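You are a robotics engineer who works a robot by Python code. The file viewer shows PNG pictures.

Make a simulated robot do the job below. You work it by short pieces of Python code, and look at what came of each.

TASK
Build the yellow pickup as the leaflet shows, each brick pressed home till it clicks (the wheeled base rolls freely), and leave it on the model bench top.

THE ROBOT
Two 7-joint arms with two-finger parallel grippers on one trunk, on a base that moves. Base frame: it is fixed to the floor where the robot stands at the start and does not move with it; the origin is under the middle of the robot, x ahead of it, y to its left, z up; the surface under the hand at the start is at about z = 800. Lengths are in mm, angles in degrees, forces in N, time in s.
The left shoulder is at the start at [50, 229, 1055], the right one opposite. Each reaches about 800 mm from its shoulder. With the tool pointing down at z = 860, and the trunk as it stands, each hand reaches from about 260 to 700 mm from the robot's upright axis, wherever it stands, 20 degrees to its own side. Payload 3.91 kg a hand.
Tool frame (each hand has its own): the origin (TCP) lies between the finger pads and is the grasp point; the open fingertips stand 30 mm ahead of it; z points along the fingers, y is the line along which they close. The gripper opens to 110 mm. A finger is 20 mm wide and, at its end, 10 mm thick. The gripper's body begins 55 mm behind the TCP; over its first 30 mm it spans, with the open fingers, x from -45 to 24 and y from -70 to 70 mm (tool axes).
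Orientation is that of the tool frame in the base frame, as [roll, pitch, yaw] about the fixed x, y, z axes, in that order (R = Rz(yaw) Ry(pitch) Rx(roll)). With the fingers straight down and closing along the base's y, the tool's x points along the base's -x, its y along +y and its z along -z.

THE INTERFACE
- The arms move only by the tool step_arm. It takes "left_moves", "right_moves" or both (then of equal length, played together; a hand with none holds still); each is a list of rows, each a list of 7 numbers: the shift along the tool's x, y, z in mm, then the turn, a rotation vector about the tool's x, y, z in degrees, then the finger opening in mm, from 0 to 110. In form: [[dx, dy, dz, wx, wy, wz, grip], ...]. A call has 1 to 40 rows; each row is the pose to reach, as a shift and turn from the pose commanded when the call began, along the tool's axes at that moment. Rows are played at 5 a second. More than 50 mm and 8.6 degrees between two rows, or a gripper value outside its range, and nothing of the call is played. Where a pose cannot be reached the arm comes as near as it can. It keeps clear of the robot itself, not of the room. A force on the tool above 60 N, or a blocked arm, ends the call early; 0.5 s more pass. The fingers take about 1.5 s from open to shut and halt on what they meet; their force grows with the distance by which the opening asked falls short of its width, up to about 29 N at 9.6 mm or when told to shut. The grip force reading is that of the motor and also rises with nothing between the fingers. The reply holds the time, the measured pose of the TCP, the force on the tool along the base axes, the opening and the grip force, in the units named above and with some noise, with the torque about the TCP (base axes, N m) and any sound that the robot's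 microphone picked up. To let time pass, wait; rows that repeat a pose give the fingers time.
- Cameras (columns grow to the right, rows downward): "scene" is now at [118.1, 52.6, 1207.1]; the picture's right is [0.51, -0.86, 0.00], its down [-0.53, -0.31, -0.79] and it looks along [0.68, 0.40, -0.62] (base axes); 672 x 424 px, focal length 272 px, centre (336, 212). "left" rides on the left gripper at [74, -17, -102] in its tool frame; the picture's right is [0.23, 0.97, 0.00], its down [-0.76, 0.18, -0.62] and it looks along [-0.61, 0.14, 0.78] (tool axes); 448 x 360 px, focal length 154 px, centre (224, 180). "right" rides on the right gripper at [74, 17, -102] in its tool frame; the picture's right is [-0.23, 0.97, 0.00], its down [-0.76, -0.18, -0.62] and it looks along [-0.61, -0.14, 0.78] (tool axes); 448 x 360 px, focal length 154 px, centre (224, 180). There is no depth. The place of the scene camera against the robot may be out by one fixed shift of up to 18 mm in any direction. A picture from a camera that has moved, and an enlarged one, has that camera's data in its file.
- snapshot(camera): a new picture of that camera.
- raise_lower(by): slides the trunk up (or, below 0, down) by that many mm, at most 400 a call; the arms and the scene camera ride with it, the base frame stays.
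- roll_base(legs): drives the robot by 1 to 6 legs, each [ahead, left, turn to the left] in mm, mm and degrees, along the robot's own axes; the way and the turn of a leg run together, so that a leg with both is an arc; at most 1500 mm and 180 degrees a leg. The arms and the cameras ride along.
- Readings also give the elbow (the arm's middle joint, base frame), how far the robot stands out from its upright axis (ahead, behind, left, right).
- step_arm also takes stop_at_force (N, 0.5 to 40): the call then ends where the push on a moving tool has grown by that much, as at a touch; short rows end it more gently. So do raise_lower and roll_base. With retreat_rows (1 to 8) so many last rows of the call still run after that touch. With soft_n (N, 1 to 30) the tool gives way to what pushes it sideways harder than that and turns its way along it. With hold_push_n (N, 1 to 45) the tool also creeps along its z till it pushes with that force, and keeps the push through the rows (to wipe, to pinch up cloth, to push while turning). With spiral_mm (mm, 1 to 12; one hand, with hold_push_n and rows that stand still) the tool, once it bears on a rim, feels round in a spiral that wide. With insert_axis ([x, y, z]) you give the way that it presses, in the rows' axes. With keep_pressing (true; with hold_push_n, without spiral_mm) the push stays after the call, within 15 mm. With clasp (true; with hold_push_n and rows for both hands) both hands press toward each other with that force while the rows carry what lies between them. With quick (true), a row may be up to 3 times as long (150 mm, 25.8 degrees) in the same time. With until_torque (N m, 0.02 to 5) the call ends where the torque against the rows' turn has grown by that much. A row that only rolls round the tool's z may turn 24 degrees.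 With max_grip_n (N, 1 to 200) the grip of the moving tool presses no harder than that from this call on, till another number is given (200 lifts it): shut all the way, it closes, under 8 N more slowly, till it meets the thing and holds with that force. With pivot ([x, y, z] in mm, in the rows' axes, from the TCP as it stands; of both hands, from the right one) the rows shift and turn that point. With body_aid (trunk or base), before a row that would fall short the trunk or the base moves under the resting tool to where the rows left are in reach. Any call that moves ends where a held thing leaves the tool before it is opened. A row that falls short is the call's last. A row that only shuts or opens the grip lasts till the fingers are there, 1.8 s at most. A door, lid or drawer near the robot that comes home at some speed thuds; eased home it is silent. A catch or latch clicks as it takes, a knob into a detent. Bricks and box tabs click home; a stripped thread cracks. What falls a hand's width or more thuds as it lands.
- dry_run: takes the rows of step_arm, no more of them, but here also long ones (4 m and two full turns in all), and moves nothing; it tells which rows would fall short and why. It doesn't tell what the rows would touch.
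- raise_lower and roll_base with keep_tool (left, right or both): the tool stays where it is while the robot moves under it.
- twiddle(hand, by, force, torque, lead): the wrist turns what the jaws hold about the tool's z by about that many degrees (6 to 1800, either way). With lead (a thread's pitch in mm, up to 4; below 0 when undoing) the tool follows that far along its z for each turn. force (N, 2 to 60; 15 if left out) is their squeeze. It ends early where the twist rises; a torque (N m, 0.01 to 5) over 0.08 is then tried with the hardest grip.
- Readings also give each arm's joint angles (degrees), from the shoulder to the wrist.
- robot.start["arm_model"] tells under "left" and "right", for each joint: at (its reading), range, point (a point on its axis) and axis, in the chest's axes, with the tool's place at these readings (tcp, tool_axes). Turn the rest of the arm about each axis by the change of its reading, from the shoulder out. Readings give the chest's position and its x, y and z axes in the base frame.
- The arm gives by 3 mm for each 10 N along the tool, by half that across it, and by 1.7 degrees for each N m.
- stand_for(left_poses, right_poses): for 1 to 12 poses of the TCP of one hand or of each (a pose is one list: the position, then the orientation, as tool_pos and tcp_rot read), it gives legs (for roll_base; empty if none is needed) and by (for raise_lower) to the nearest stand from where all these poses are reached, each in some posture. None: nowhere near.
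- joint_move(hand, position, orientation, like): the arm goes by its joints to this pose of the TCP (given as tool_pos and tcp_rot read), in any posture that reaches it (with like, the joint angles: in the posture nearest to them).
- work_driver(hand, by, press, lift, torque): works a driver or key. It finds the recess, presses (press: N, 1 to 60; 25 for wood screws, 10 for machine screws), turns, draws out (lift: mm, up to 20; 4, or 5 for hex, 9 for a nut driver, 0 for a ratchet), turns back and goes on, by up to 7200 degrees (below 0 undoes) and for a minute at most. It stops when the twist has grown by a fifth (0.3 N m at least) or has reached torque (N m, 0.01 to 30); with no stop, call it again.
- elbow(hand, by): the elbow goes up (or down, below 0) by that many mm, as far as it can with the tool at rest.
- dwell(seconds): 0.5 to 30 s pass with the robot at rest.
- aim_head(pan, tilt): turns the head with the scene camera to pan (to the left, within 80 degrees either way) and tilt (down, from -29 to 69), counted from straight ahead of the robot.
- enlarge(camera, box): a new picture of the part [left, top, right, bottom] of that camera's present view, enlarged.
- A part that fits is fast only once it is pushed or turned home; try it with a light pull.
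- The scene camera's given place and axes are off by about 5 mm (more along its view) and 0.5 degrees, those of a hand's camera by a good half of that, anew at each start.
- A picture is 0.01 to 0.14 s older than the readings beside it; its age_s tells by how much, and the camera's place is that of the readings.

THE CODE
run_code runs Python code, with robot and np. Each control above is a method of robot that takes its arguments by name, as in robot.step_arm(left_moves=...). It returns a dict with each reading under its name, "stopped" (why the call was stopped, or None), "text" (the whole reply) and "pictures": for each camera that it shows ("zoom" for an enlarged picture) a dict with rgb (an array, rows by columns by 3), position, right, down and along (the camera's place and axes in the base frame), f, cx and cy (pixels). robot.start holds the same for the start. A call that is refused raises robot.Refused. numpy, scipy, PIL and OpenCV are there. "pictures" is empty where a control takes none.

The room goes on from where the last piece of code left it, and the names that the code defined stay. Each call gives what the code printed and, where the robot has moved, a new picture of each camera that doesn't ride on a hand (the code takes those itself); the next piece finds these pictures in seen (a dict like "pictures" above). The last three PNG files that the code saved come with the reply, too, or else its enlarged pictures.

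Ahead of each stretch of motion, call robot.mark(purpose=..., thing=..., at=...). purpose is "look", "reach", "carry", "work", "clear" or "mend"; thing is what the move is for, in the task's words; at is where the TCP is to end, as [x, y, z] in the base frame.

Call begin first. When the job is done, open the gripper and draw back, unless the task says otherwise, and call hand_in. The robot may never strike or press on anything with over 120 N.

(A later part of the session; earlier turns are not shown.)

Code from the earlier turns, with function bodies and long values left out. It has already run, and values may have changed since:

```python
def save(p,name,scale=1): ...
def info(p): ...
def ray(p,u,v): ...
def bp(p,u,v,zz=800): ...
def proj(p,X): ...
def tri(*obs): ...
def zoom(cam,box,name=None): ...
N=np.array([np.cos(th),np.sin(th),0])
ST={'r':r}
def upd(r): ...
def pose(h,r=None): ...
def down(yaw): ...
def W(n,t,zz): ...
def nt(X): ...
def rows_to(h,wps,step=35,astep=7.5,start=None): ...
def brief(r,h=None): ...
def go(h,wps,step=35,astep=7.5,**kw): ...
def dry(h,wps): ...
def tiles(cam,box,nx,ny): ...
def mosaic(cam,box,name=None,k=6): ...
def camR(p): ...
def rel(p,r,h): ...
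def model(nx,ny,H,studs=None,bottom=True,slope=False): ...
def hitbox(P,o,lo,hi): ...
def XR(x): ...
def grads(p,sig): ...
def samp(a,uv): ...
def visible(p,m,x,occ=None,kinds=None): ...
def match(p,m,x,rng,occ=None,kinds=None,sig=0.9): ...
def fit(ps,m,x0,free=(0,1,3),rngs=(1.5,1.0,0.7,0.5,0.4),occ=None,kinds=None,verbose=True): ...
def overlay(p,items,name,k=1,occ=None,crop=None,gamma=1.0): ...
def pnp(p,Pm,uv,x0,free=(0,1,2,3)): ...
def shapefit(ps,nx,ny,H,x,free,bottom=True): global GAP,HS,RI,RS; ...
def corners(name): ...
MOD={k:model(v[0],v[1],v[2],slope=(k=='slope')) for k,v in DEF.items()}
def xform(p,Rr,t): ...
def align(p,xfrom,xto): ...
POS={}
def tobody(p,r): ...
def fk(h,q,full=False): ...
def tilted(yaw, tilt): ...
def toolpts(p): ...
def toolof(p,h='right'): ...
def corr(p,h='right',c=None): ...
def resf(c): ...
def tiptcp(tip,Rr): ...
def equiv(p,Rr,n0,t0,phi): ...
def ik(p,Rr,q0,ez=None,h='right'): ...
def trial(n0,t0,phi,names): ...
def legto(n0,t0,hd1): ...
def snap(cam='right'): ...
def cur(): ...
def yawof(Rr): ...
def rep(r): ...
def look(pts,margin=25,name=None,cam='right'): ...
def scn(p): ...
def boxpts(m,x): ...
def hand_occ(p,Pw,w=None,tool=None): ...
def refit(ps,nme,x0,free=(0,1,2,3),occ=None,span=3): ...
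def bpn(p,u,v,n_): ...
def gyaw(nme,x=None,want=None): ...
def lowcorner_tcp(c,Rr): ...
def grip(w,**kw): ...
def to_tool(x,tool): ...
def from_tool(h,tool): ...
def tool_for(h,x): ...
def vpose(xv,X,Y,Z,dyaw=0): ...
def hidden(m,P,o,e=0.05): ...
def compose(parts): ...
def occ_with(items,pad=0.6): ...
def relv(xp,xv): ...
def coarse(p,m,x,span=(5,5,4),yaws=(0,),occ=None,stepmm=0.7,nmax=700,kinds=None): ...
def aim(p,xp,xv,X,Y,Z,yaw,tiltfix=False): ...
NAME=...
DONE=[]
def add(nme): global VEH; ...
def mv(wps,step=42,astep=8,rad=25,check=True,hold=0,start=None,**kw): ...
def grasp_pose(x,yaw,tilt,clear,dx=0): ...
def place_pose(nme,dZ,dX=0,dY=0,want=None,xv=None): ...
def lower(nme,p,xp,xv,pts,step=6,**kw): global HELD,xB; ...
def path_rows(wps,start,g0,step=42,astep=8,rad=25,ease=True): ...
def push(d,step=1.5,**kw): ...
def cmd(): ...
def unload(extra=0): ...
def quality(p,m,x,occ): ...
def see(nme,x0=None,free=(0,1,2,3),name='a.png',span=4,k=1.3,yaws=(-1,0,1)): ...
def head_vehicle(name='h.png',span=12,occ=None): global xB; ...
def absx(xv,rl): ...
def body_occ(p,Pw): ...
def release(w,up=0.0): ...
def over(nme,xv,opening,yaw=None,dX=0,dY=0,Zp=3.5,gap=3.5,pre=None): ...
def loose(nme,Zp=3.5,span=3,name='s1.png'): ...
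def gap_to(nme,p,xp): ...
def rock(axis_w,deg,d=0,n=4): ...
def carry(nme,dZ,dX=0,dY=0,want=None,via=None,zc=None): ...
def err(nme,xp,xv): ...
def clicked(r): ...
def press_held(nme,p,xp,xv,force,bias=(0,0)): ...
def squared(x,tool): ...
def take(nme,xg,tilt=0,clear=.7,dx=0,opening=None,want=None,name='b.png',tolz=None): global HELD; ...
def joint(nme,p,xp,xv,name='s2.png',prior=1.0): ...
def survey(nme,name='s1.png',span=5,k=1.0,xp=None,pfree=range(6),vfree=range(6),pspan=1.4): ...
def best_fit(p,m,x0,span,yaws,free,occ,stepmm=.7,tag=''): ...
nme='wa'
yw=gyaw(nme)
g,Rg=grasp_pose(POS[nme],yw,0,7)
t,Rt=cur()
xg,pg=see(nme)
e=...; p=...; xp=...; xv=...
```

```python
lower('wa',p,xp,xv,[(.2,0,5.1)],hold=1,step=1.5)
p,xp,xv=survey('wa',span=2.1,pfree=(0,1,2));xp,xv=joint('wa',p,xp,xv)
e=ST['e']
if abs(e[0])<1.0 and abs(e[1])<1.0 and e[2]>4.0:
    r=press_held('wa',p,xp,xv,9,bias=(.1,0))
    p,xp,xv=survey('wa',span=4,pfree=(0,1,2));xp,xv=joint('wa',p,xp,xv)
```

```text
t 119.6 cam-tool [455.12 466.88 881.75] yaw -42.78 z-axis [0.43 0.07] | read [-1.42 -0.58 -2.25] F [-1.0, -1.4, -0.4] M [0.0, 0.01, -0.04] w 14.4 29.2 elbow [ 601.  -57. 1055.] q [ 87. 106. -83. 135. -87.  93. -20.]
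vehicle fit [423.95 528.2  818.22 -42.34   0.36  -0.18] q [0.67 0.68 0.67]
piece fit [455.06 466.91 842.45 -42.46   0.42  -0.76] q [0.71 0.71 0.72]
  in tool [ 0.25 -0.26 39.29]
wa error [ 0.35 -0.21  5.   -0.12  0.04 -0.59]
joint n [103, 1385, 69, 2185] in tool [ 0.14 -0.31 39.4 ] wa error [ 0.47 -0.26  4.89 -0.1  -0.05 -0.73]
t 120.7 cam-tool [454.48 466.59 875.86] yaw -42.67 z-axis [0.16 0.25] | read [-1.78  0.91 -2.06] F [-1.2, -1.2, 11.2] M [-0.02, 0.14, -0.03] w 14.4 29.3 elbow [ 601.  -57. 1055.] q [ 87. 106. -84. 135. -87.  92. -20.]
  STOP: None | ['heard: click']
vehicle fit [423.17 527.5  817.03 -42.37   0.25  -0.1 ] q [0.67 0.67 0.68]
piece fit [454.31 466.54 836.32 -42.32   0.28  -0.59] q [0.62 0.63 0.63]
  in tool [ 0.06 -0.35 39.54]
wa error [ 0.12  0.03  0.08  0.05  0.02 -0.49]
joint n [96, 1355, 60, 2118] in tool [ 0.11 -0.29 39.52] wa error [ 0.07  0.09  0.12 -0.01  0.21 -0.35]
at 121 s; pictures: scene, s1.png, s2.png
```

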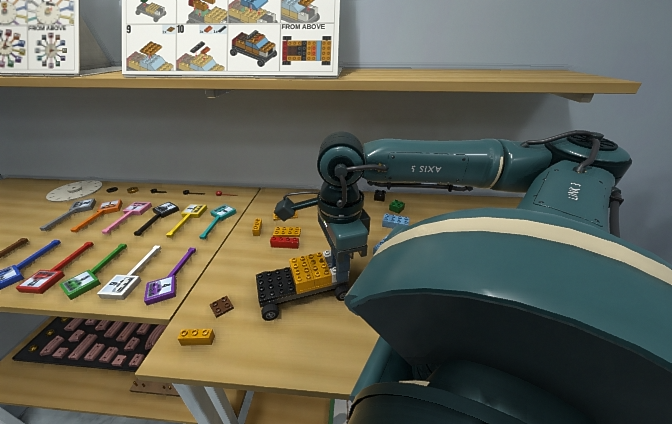

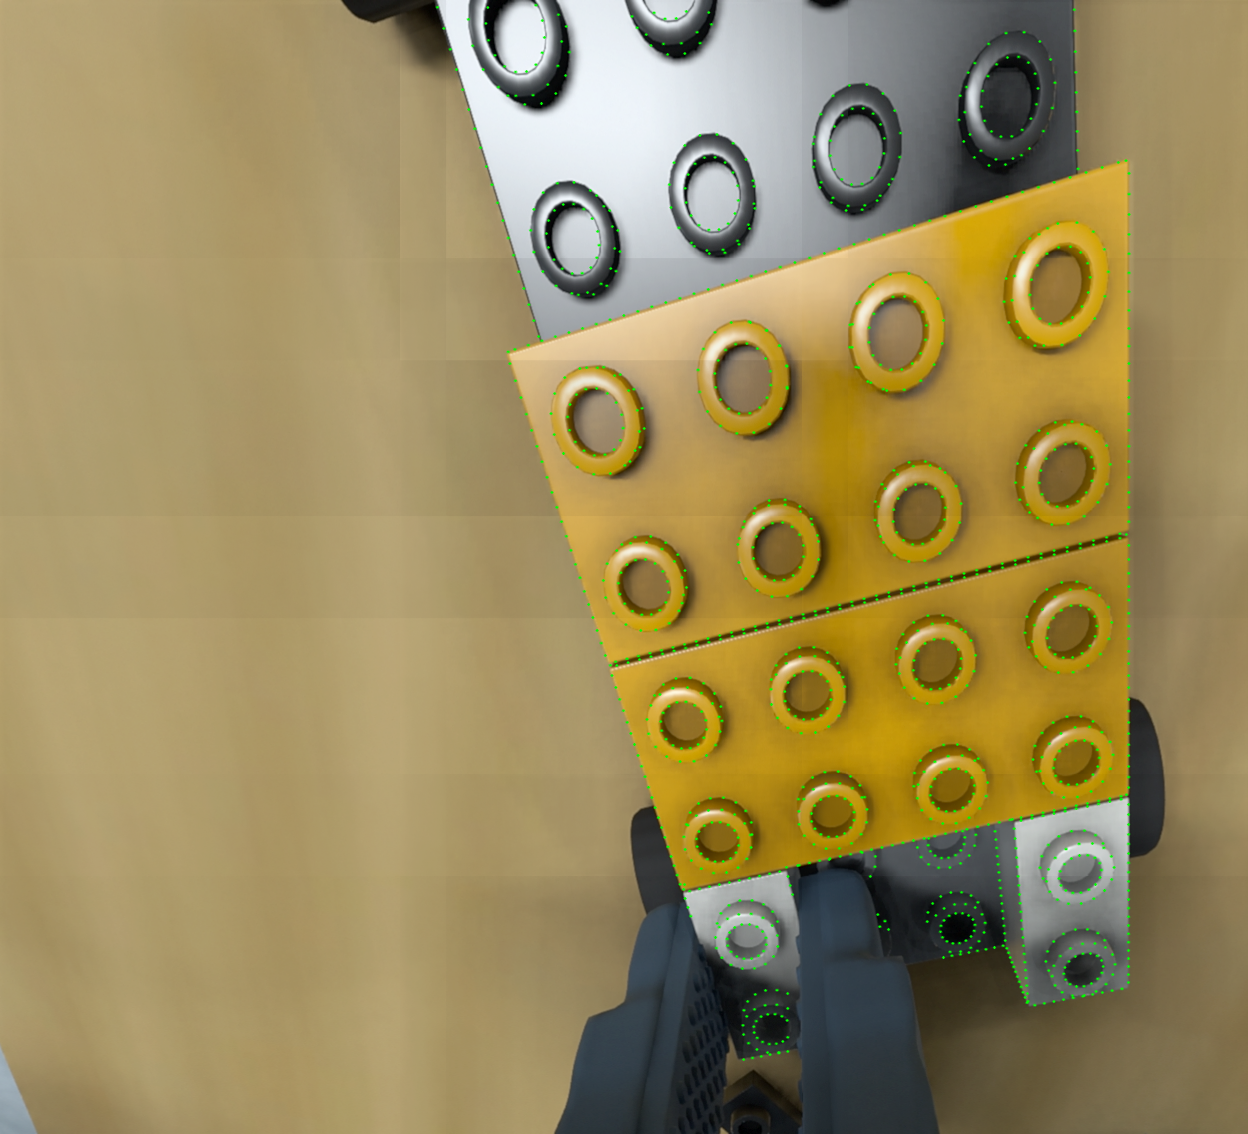

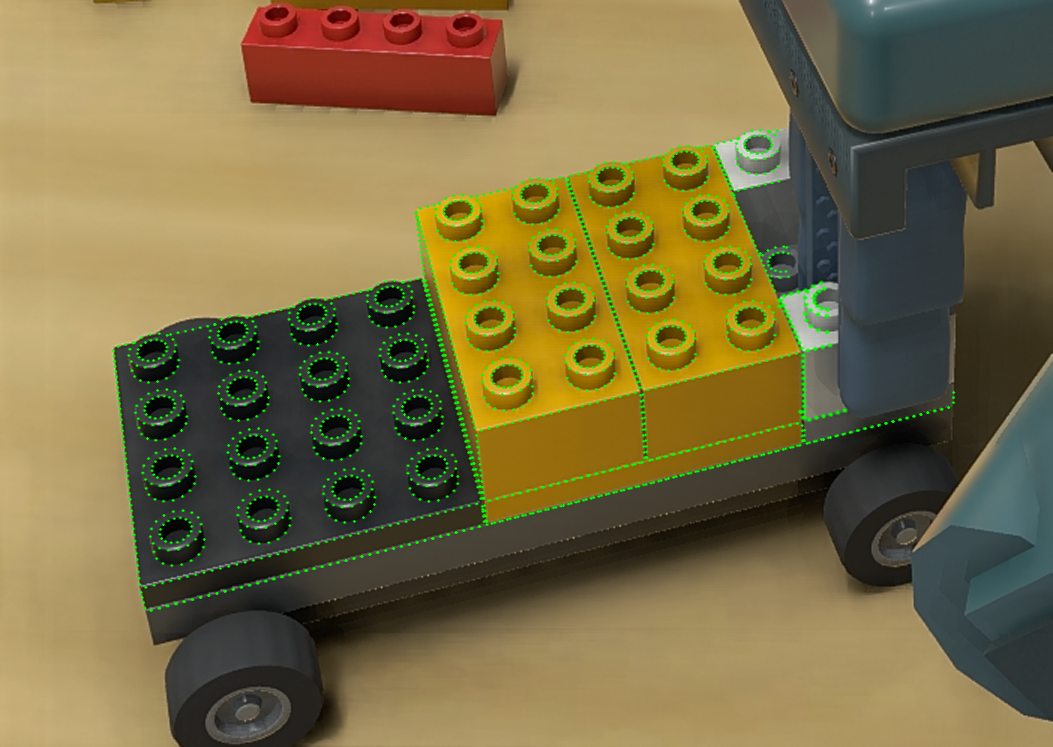

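```python
add('wa');xB=xv[:4].copy()
robot.mark(purpose='clear',thing=NAME['wa'],at=(cur()[0]+[0,0,28]).tolist())
release(26)
nme='k22';yw=gyaw(nme);g,Rg=grasp_pose(POS[nme],yw,20,14.4,7.4);print(nt(g),nt(g+Rg.apply([-45,70,-55])),nt(g+Rg.apply([-45,-70,-55])))
robot.mark(purpose='reach',thing=NAME[nme],at=g.tolist())
t,Rt=cur()
hv=g+[0,0,17]-N*5
mv([(t+[0,0,30],Rt,26),(W(720,205,898),tilted(-20,8),40),(W(820,180,876),tilted(4,17),48),(hv,Rg,48)],rad=14,step=38,hold=1)
xg,pg=see(nme)
pp=corr(snap());pp['w']=48;overlay(pp,[(MOD[k],POS[k]) for k in POS if k not in DONE],'c.png',2,occ=hand_occ)
```

```text
t 121.7 cam-tool [455.93 468.35 877.76] yaw -42.57 z-axis [ 0.3  -0.21] | read [-1.93  0.35 -1.66] F [0.2, -0.9, -0.9] M [0.0, -0.01, -0.05] w 25.4 0.1 elbow [ 606.  -52. 1057.] q [ 87. 105. -83. 134. -87.  92. -20.]
[965.47 155.09 845.67] [1000.08  220.31  912.75] [977.19  82.19 912.75]
t 125.0 cam-tool [816.37 526.24 862.36] yaw 14.13 z-axis [18.97  5.08] | read [ 0.23 -1.34 -2.06] F [0.2, 0.0, -0.1] M [0.02, 0.03, -0.03] w 47.9 0.0 elbow [ 641.    1. 1050.] q [  82.   93.  -85.   64. -103.   74. -132.]
k22 fit [825.94 533.21 798.33 -75.31] q [0.63 0.63 0.63]
at 125 s; pictures: scene, a.png, c.png
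```

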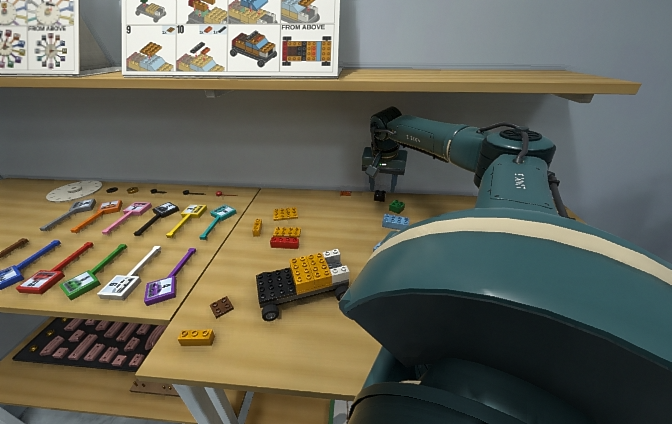

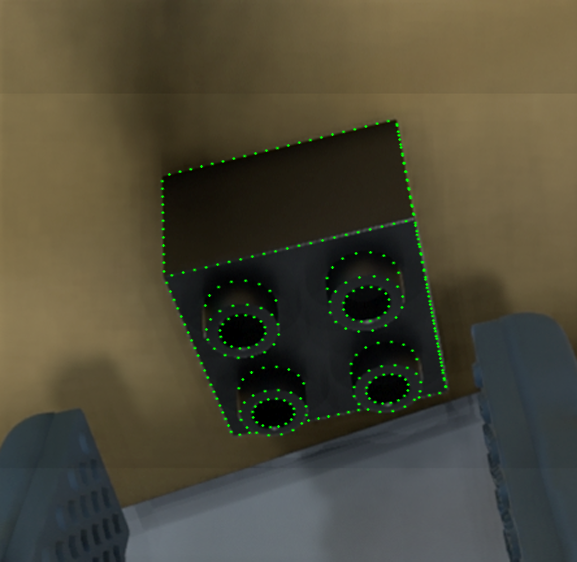

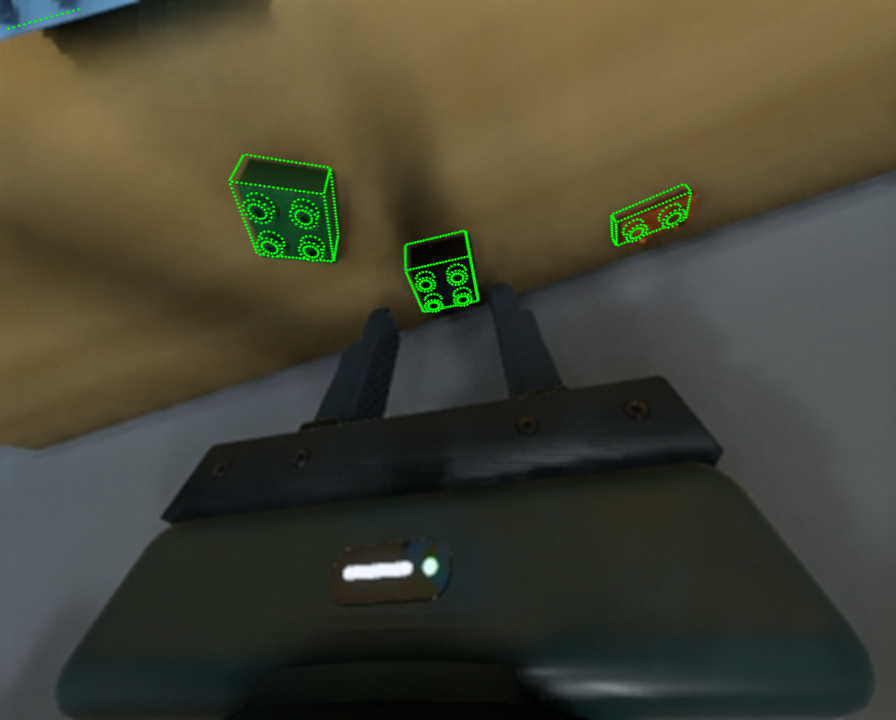

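```python
print([nt(bp(pp,u/2,v/2,xg[2]))[0].round(1) for u,v in ((895,172),(700,232),(200,402))],nt(xg[:3]))
g,Rg=grasp_pose(xg,gyaw('k22',xg),20,14.2,6.5);print(nt(g+Rg.apply([-45,70,-55])))
xh=head_vehicle();print(xh-xB)
x3=take('k22',xg,tilt=20,clear=14.2,dx=6.5,opening=44,tolz=.7)
xB=np.array([424.3,527.3,817.2,-42.4])
t,Rt=cur();n_,t_,_=nt(t)
carry('k22',27,2,via=[(W(n_-8,t_,874),0),(W(810,200,888),.35),(W(705,240,918),.8)])
p,xp,xv=survey('k22',pfree=(0,1,2,3));xp,xv=joint('k22',p,xp,xv)
```

```text
[np.float64(1011.5), np.float64(1009.7), np.float64(1021.7)] [970.61 156.26 798.33]
[1000.27  222.43  913.37]
fit [421.46 527.35 817.02 -42.43] n 2517 med 0.081
[-1.72 -0.16  0.   -0.07]
t 125.9 cam-tool [822.46 531.77 845.34] yaw 14.53 z-axis [18.9   4.98] | read [-1.76 -0.87 -0.14] F [0.1, 0.7, -0.2] M [0.0, -0.01, -0.01] w 43.7 0.0 elbow [ 644.   14. 1047.] q [  81.   91.  -87.   61. -101.   71. -133.]
k22 fit [826.76 532.21 797.19 -75.25] q [0.61 0.61 0.62]
before grip: piece in tool [12.41 -0.72 46.72] tips above underside 14.38
t 126.7 cam-tool [822.37 531.91 845.37] yaw 14.54 z-axis [18.91  5.  ] | read [-1.67 -0.91 -0.27] F [-0.7, 0.0, -0.3] M [0.01, 0.03, -0.02] w 30.7 29.3 elbow [ 644.   14. 1047.] q [  81.   91.  -87.   61. -101.   71. -133.]
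k22 fit [826.41 532.45 797.58 -75.43   0.     0.08] q [0.57 0.56 0.56]
fit [826.41 532.43 797.83 -75.19   0.73  -0.26] n 255 med 0.053
held [12.51 -0.56 46.29]
t 131.9 cam-tool [468.66 484.67 910.14] yaw -42.30 z-axis [ 14.35 -13.56] | read [-0.76  2.13 -0.04] F [-0.3, 0.0, 0.5] M [-0.01, -0.03, 0.02] w 30.7 29.1 elbow [ 624.   28. 1164.] q [ -1. 111.  -3. 127. -80.  94. -14.]
vehicle fit [423.34 525.72 816.36 -42.08   0.17  -0.27] q [0.63 0.63 0.63]
piece fit [ 470.93  481.64  862.63 -131.98    0.19   -0.35] q [0.58 0.58 0.58]
  in tool [12.88 -0.42 45.89]
k22 error [ 1.07 -0.67 26.76  0.1  -0.09 -0.5 ]
joint n [248, 1405, 98, 2344] in tool [13.16 -0.37 45.19] k22 error [ 0.56 -0.61 27.38 -0.3   0.04 -0.73]
at 132 s; pictures: scene, b.png, s1.png, s2.png
```

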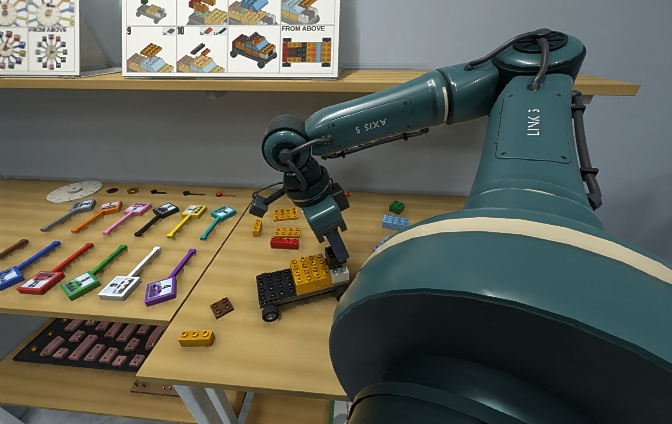

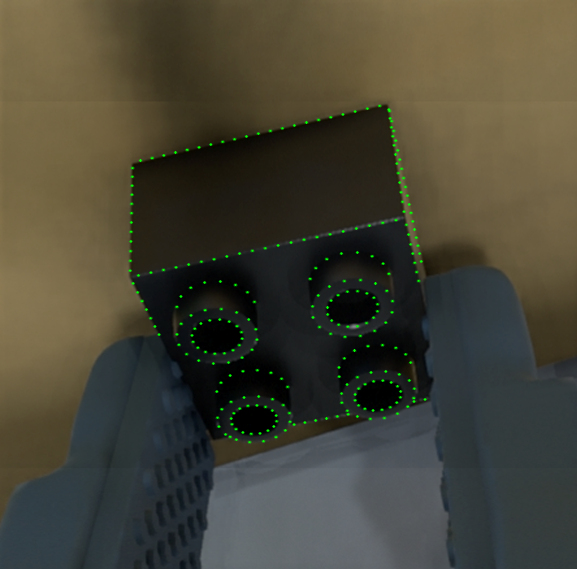

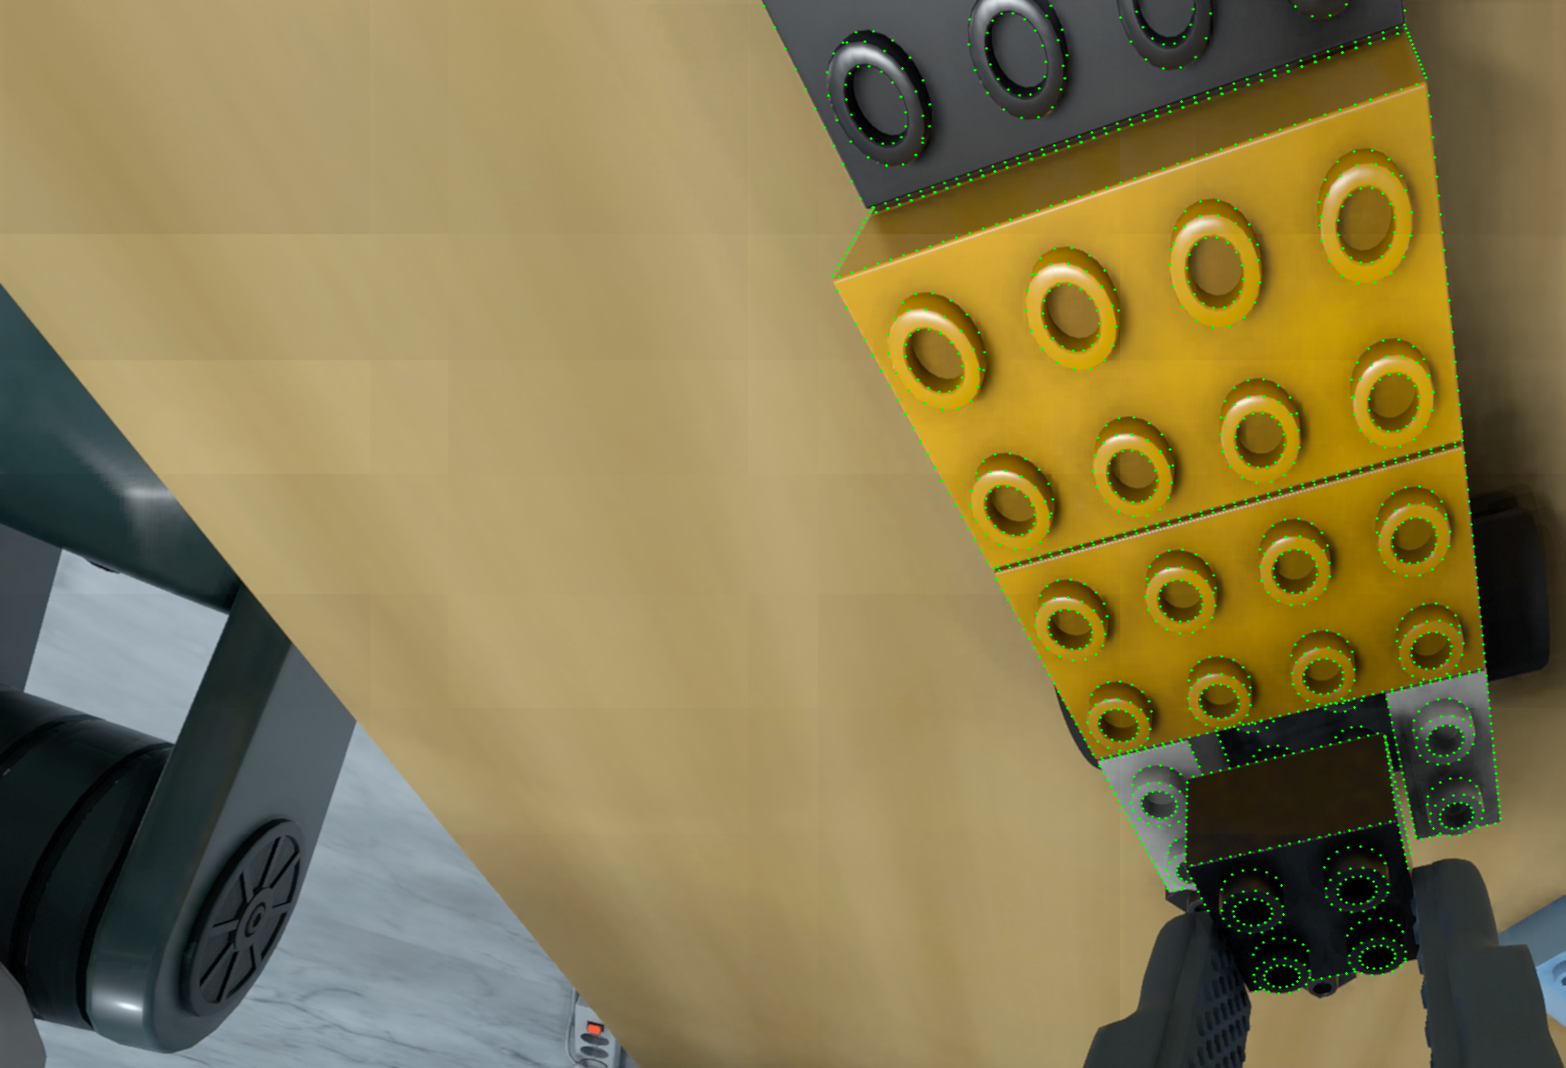

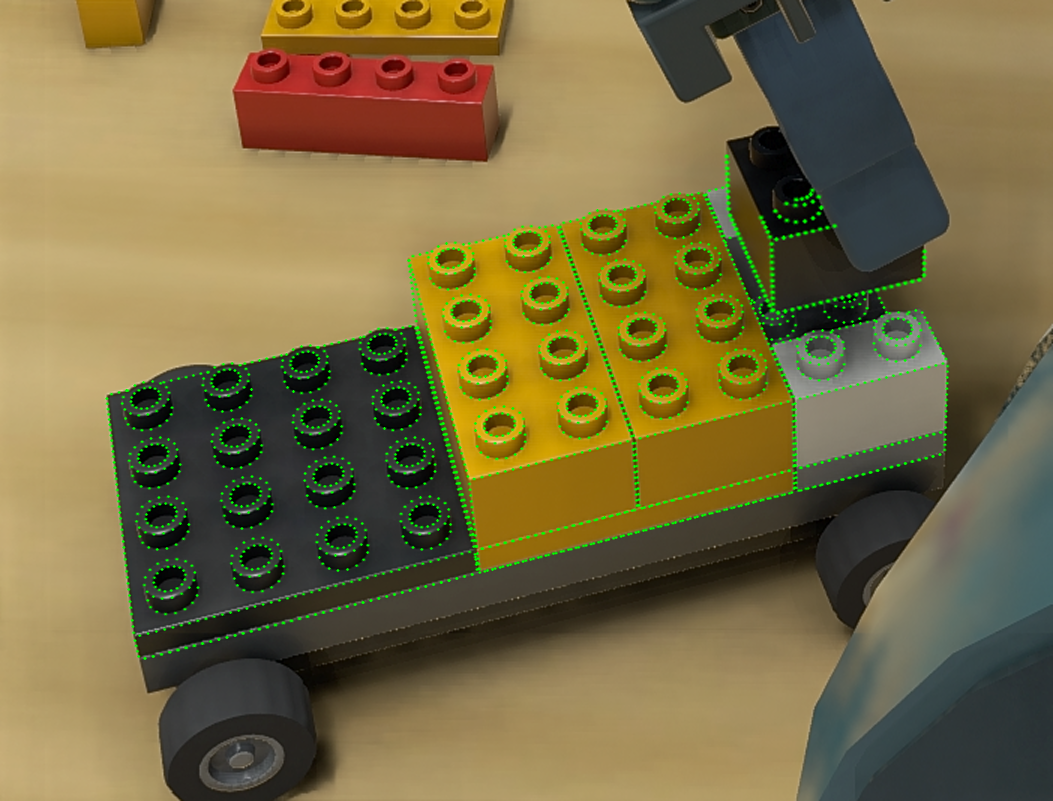

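```python
lower('k22',p,xp,xv,[(.9,0,20.6)],hold=1,step=3)
p,xp,xv=survey('k22',span=2.1,pfree=(0,1,2,3));xp,xv=joint('k22',p,xp,xv)
```

```text
t 132.8 cam-tool [469.43 485.32 905.26] yaw -41.73 z-axis [ 14.57 -13.36] | read [-0.33  2.98 -1.96] F [0.2, 0.2, 0.4] M [0.01, 0.02, 0.03] w 30.7 29.5 elbow [ 628.   29. 1162.] q [ -2. 111.  -3. 127. -81.  93. -14.]
vehicle fit [422.89 525.63 818.53 -42.09   0.18  -0.04] q [0.64 0.64 0.63]
piece fit [ 471.71  482.4   857.88 -131.37    0.33   -0.46] q [0.59 0.59 0.59]
  in tool [12.92 -0.45 45.74]
k22 error [ 1.24  0.77 20.06  0.72  0.27 -0.64]
joint n [249, 1361, 114, 2311] in tool [13.14 -0.36 45.19] k22 error [ 0.84  0.87 20.55  0.44  0.35 -0.61]
at 133 s; pictures: scene, s1.png, s2.png
```

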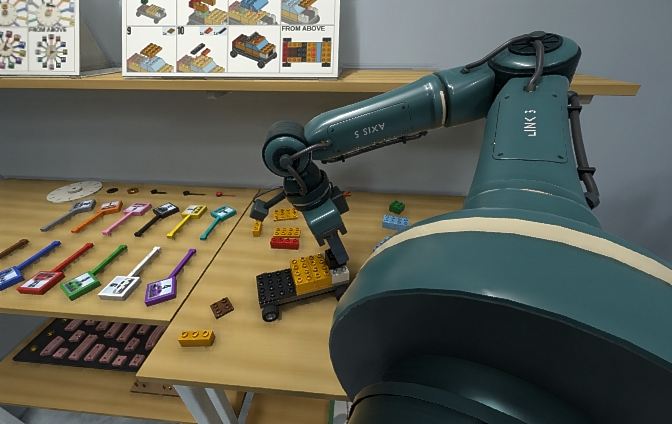

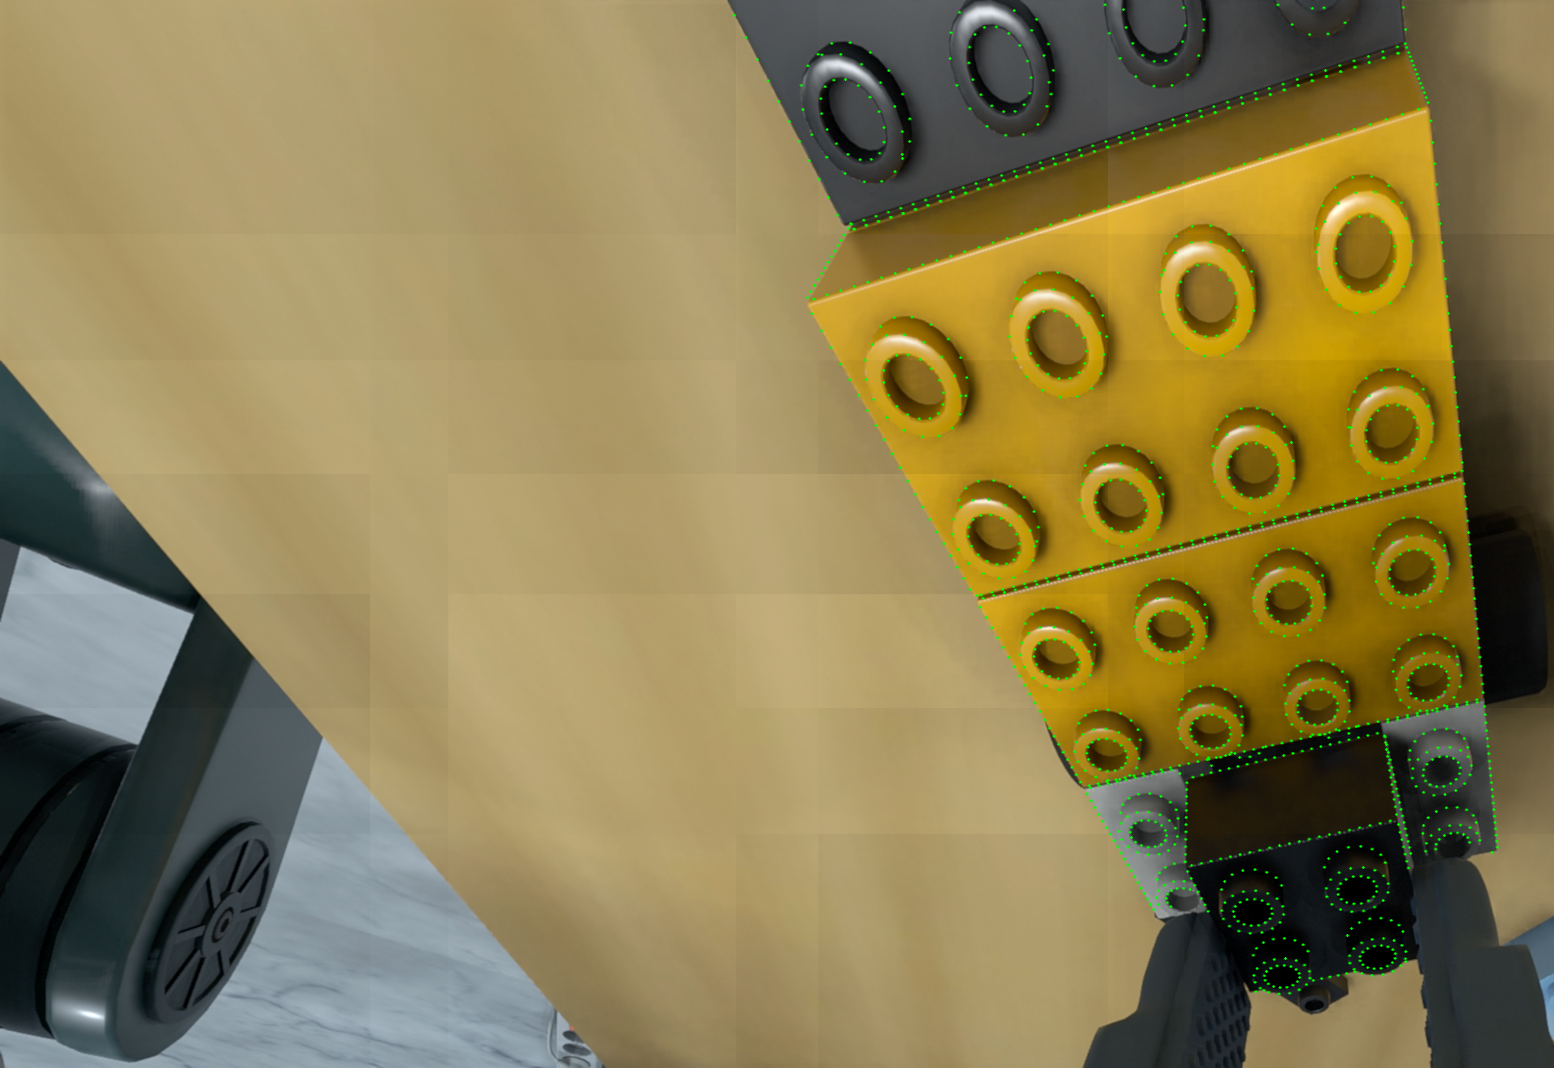

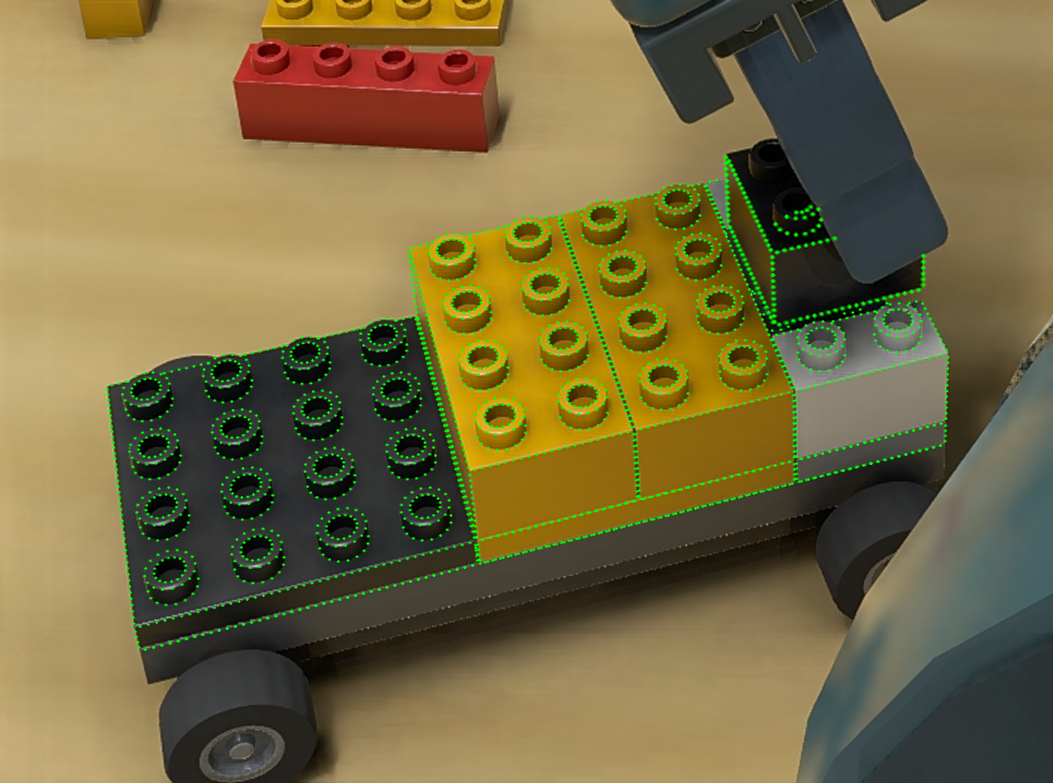

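```python
lower('k22',p,xp,xv,[(.8,0.1,20.2)],hold=2,step=2)
p,xp,xv=survey('k22',span=2.1,pfree=(0,1,2,3));xp,xv=joint('k22',p,xp,xv)
e=ST['e']
if abs(e[1])<.35 and e[0]>.1:
    lower('k22',p,xp,xv,[(.7,0,19.4),(.5,0,14),(.25,0,7.8)],step=2,stop_at_force=3)
    p,xp,xv=survey('k22',span=2.1,pfree=(0,1,2,3));xp,xv=joint('k22',p,xp,xv)
```

```text
t 133.5 cam-tool [469.78 486.98 903.22] yaw -42.25 z-axis [ 14.32 -13.5 ] | read [-0.68  1.32  0.08] F [0.5, 0.3, -0.1] M [0.01, 0.0, 0.01] w 30.7 28.6 elbow [ 628.   29. 1162.] q [ -2. 111.  -3. 127. -80.  93. -14.]
vehicle fit [423.27 527.39 816.34 -42.26   0.09   0.01] q [0.64 0.64 0.64]
piece fit [ 471.94  484.02  855.84 -131.91    0.31   -0.51] q [0.59 0.59 0.6 ]
  in tool [12.9  -0.44 45.73]
k22 error [ 1.19  0.69 20.29  0.35  0.3  -0.58]
joint n [251, 1362, 93, 2309] in tool [13.14 -0.36 45.14] k22 error [ 0.74  0.78 20.8   0.04  0.41 -0.57]
at 134 s; pictures: scene, s1.png, s2.png
```

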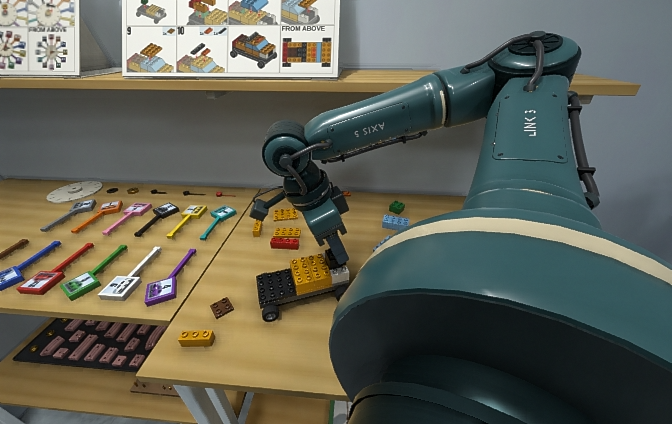

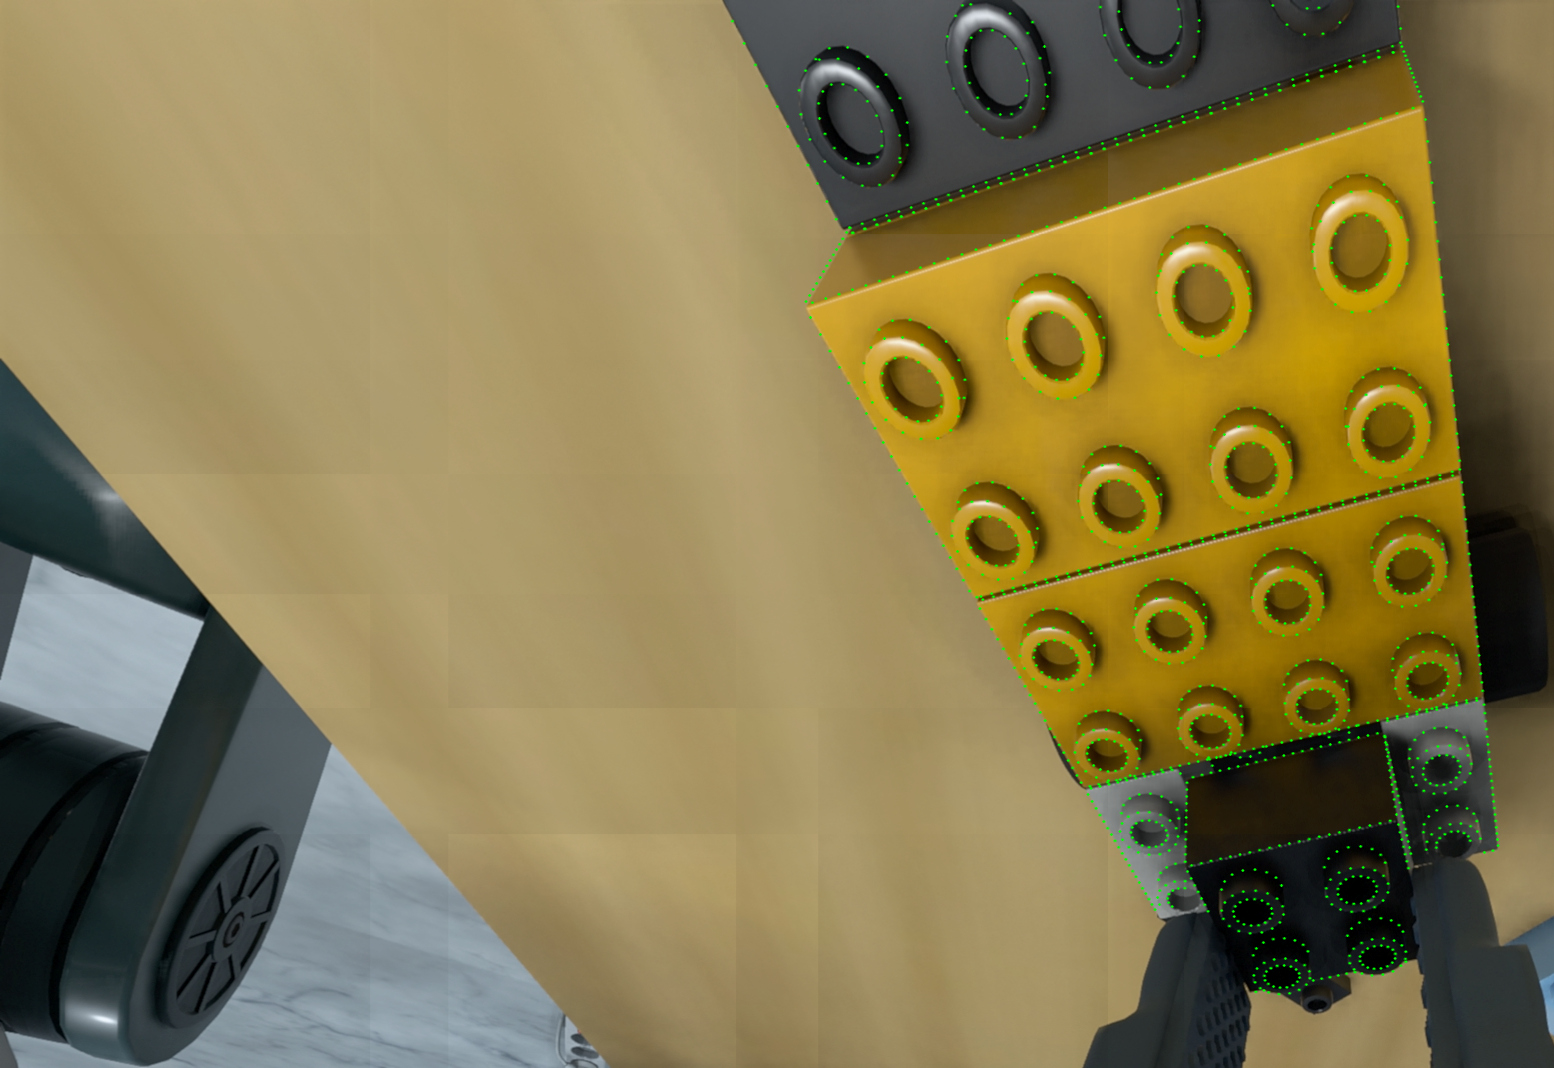

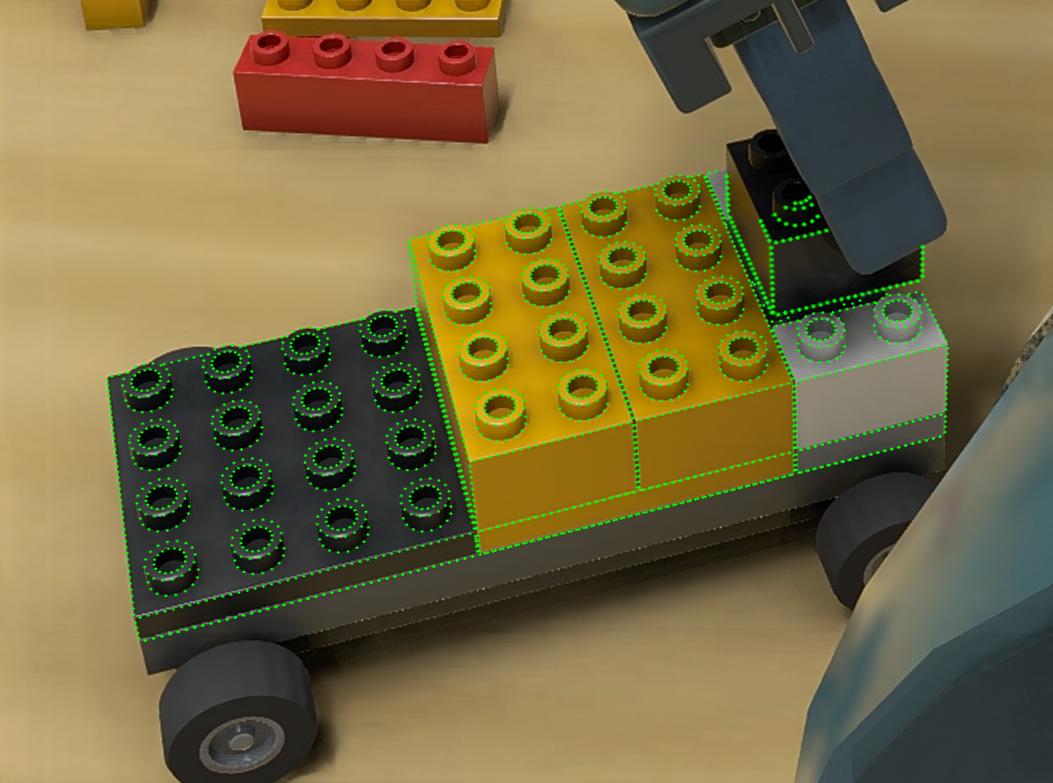

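```python
lower('k22',p,xp,xv,[(.7,0,20.3)],hold=2,step=2)
p,xp,xv=survey('k22',span=2.1,pfree=(0,1,2,3));xp,xv=joint('k22',p,xp,xv)
e=ST['e']
if abs(e[1])<.4 and e[0]>.1:
    lower('k22',p,xp,xv,[(.7,0,19.4),(.5,0,14),(.25,0,7.8)],step=2,stop_at_force=3)
    p,xp,xv=survey('k22',span=2.1,pfree=(0,1,2,3));xp,xv=joint('k22',p,xp,xv)
```

```text
t 134.2 cam-tool [468.67 485.82 905.13] yaw -42.26 z-axis [ 14.43 -13.42] | read [-0.77  0.88 -0.43] F [0.9, 0.0, -0.7] M [-0.05, -0.02, -0.03] w 30.7 28.9 elbow [ 628.   29. 1162.] q [ -2. 111.  -3. 127. -80.  93. -14.]
vehicle fit [423.15 526.84 818.26 -42.24   0.19   0.01] q [0.64 0.65 0.64]
piece fit [ 471.01  482.83  857.66 -131.99    0.42   -0.35] q [0.59 0.58 0.58]
  in tool [12.81 -0.45 45.87]
k22 error [ 1.01 -0.29 20.18  0.24  0.41 -0.55]
joint n [247, 1374, 101, 2301] in tool [13.13 -0.33 45.09] k22 error [ 0.43 -0.15 20.85 -0.02  0.53 -0.59]
t 136.3 cam-tool [470.78 484.44 892.64] yaw -42.22 z-axis [ 14.5 -13.5] | read [-2.88  2.66  0.26] F [0.6, -0.7, 0.3] M [0.01, -0.05, -0.03] w 30.6 29.2 elbow [ 628.   32. 1159.] q [ -3. 110.  -4. 128. -82.  92. -13.]
  STOP: stopped in row 7 (right hand): the force on the tool changed by as much as was asked; the commanded pose now lies on the row's line, as far along as the tool got | ["stopped in row 7 (right hand): the force on the tool changed by as much as was asked; the commanded pose now lies on the row's line, as far along as the tool got"]
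vehicle fit [424.6  526.08 817.35 -42.2    0.14  -0.09] q [0.65 0.65 0.65]
piece fit [ 473.07  481.48  845.36 -131.93    0.61   -0.41] q [0.59 0.6  0.59]
  in tool [12.89 -0.45 45.64]
k22 error [ 1.9  -0.42  8.72  0.27  0.53 -0.54]
joint n [213, 1318, 33, 2278] in tool [13.28 -0.39 45.06] k22 error [ 1.34 -0.35  9.15  0.23  0.25 -0.59]
at 136 s; pictures: scene, s1.png, s2.png
```

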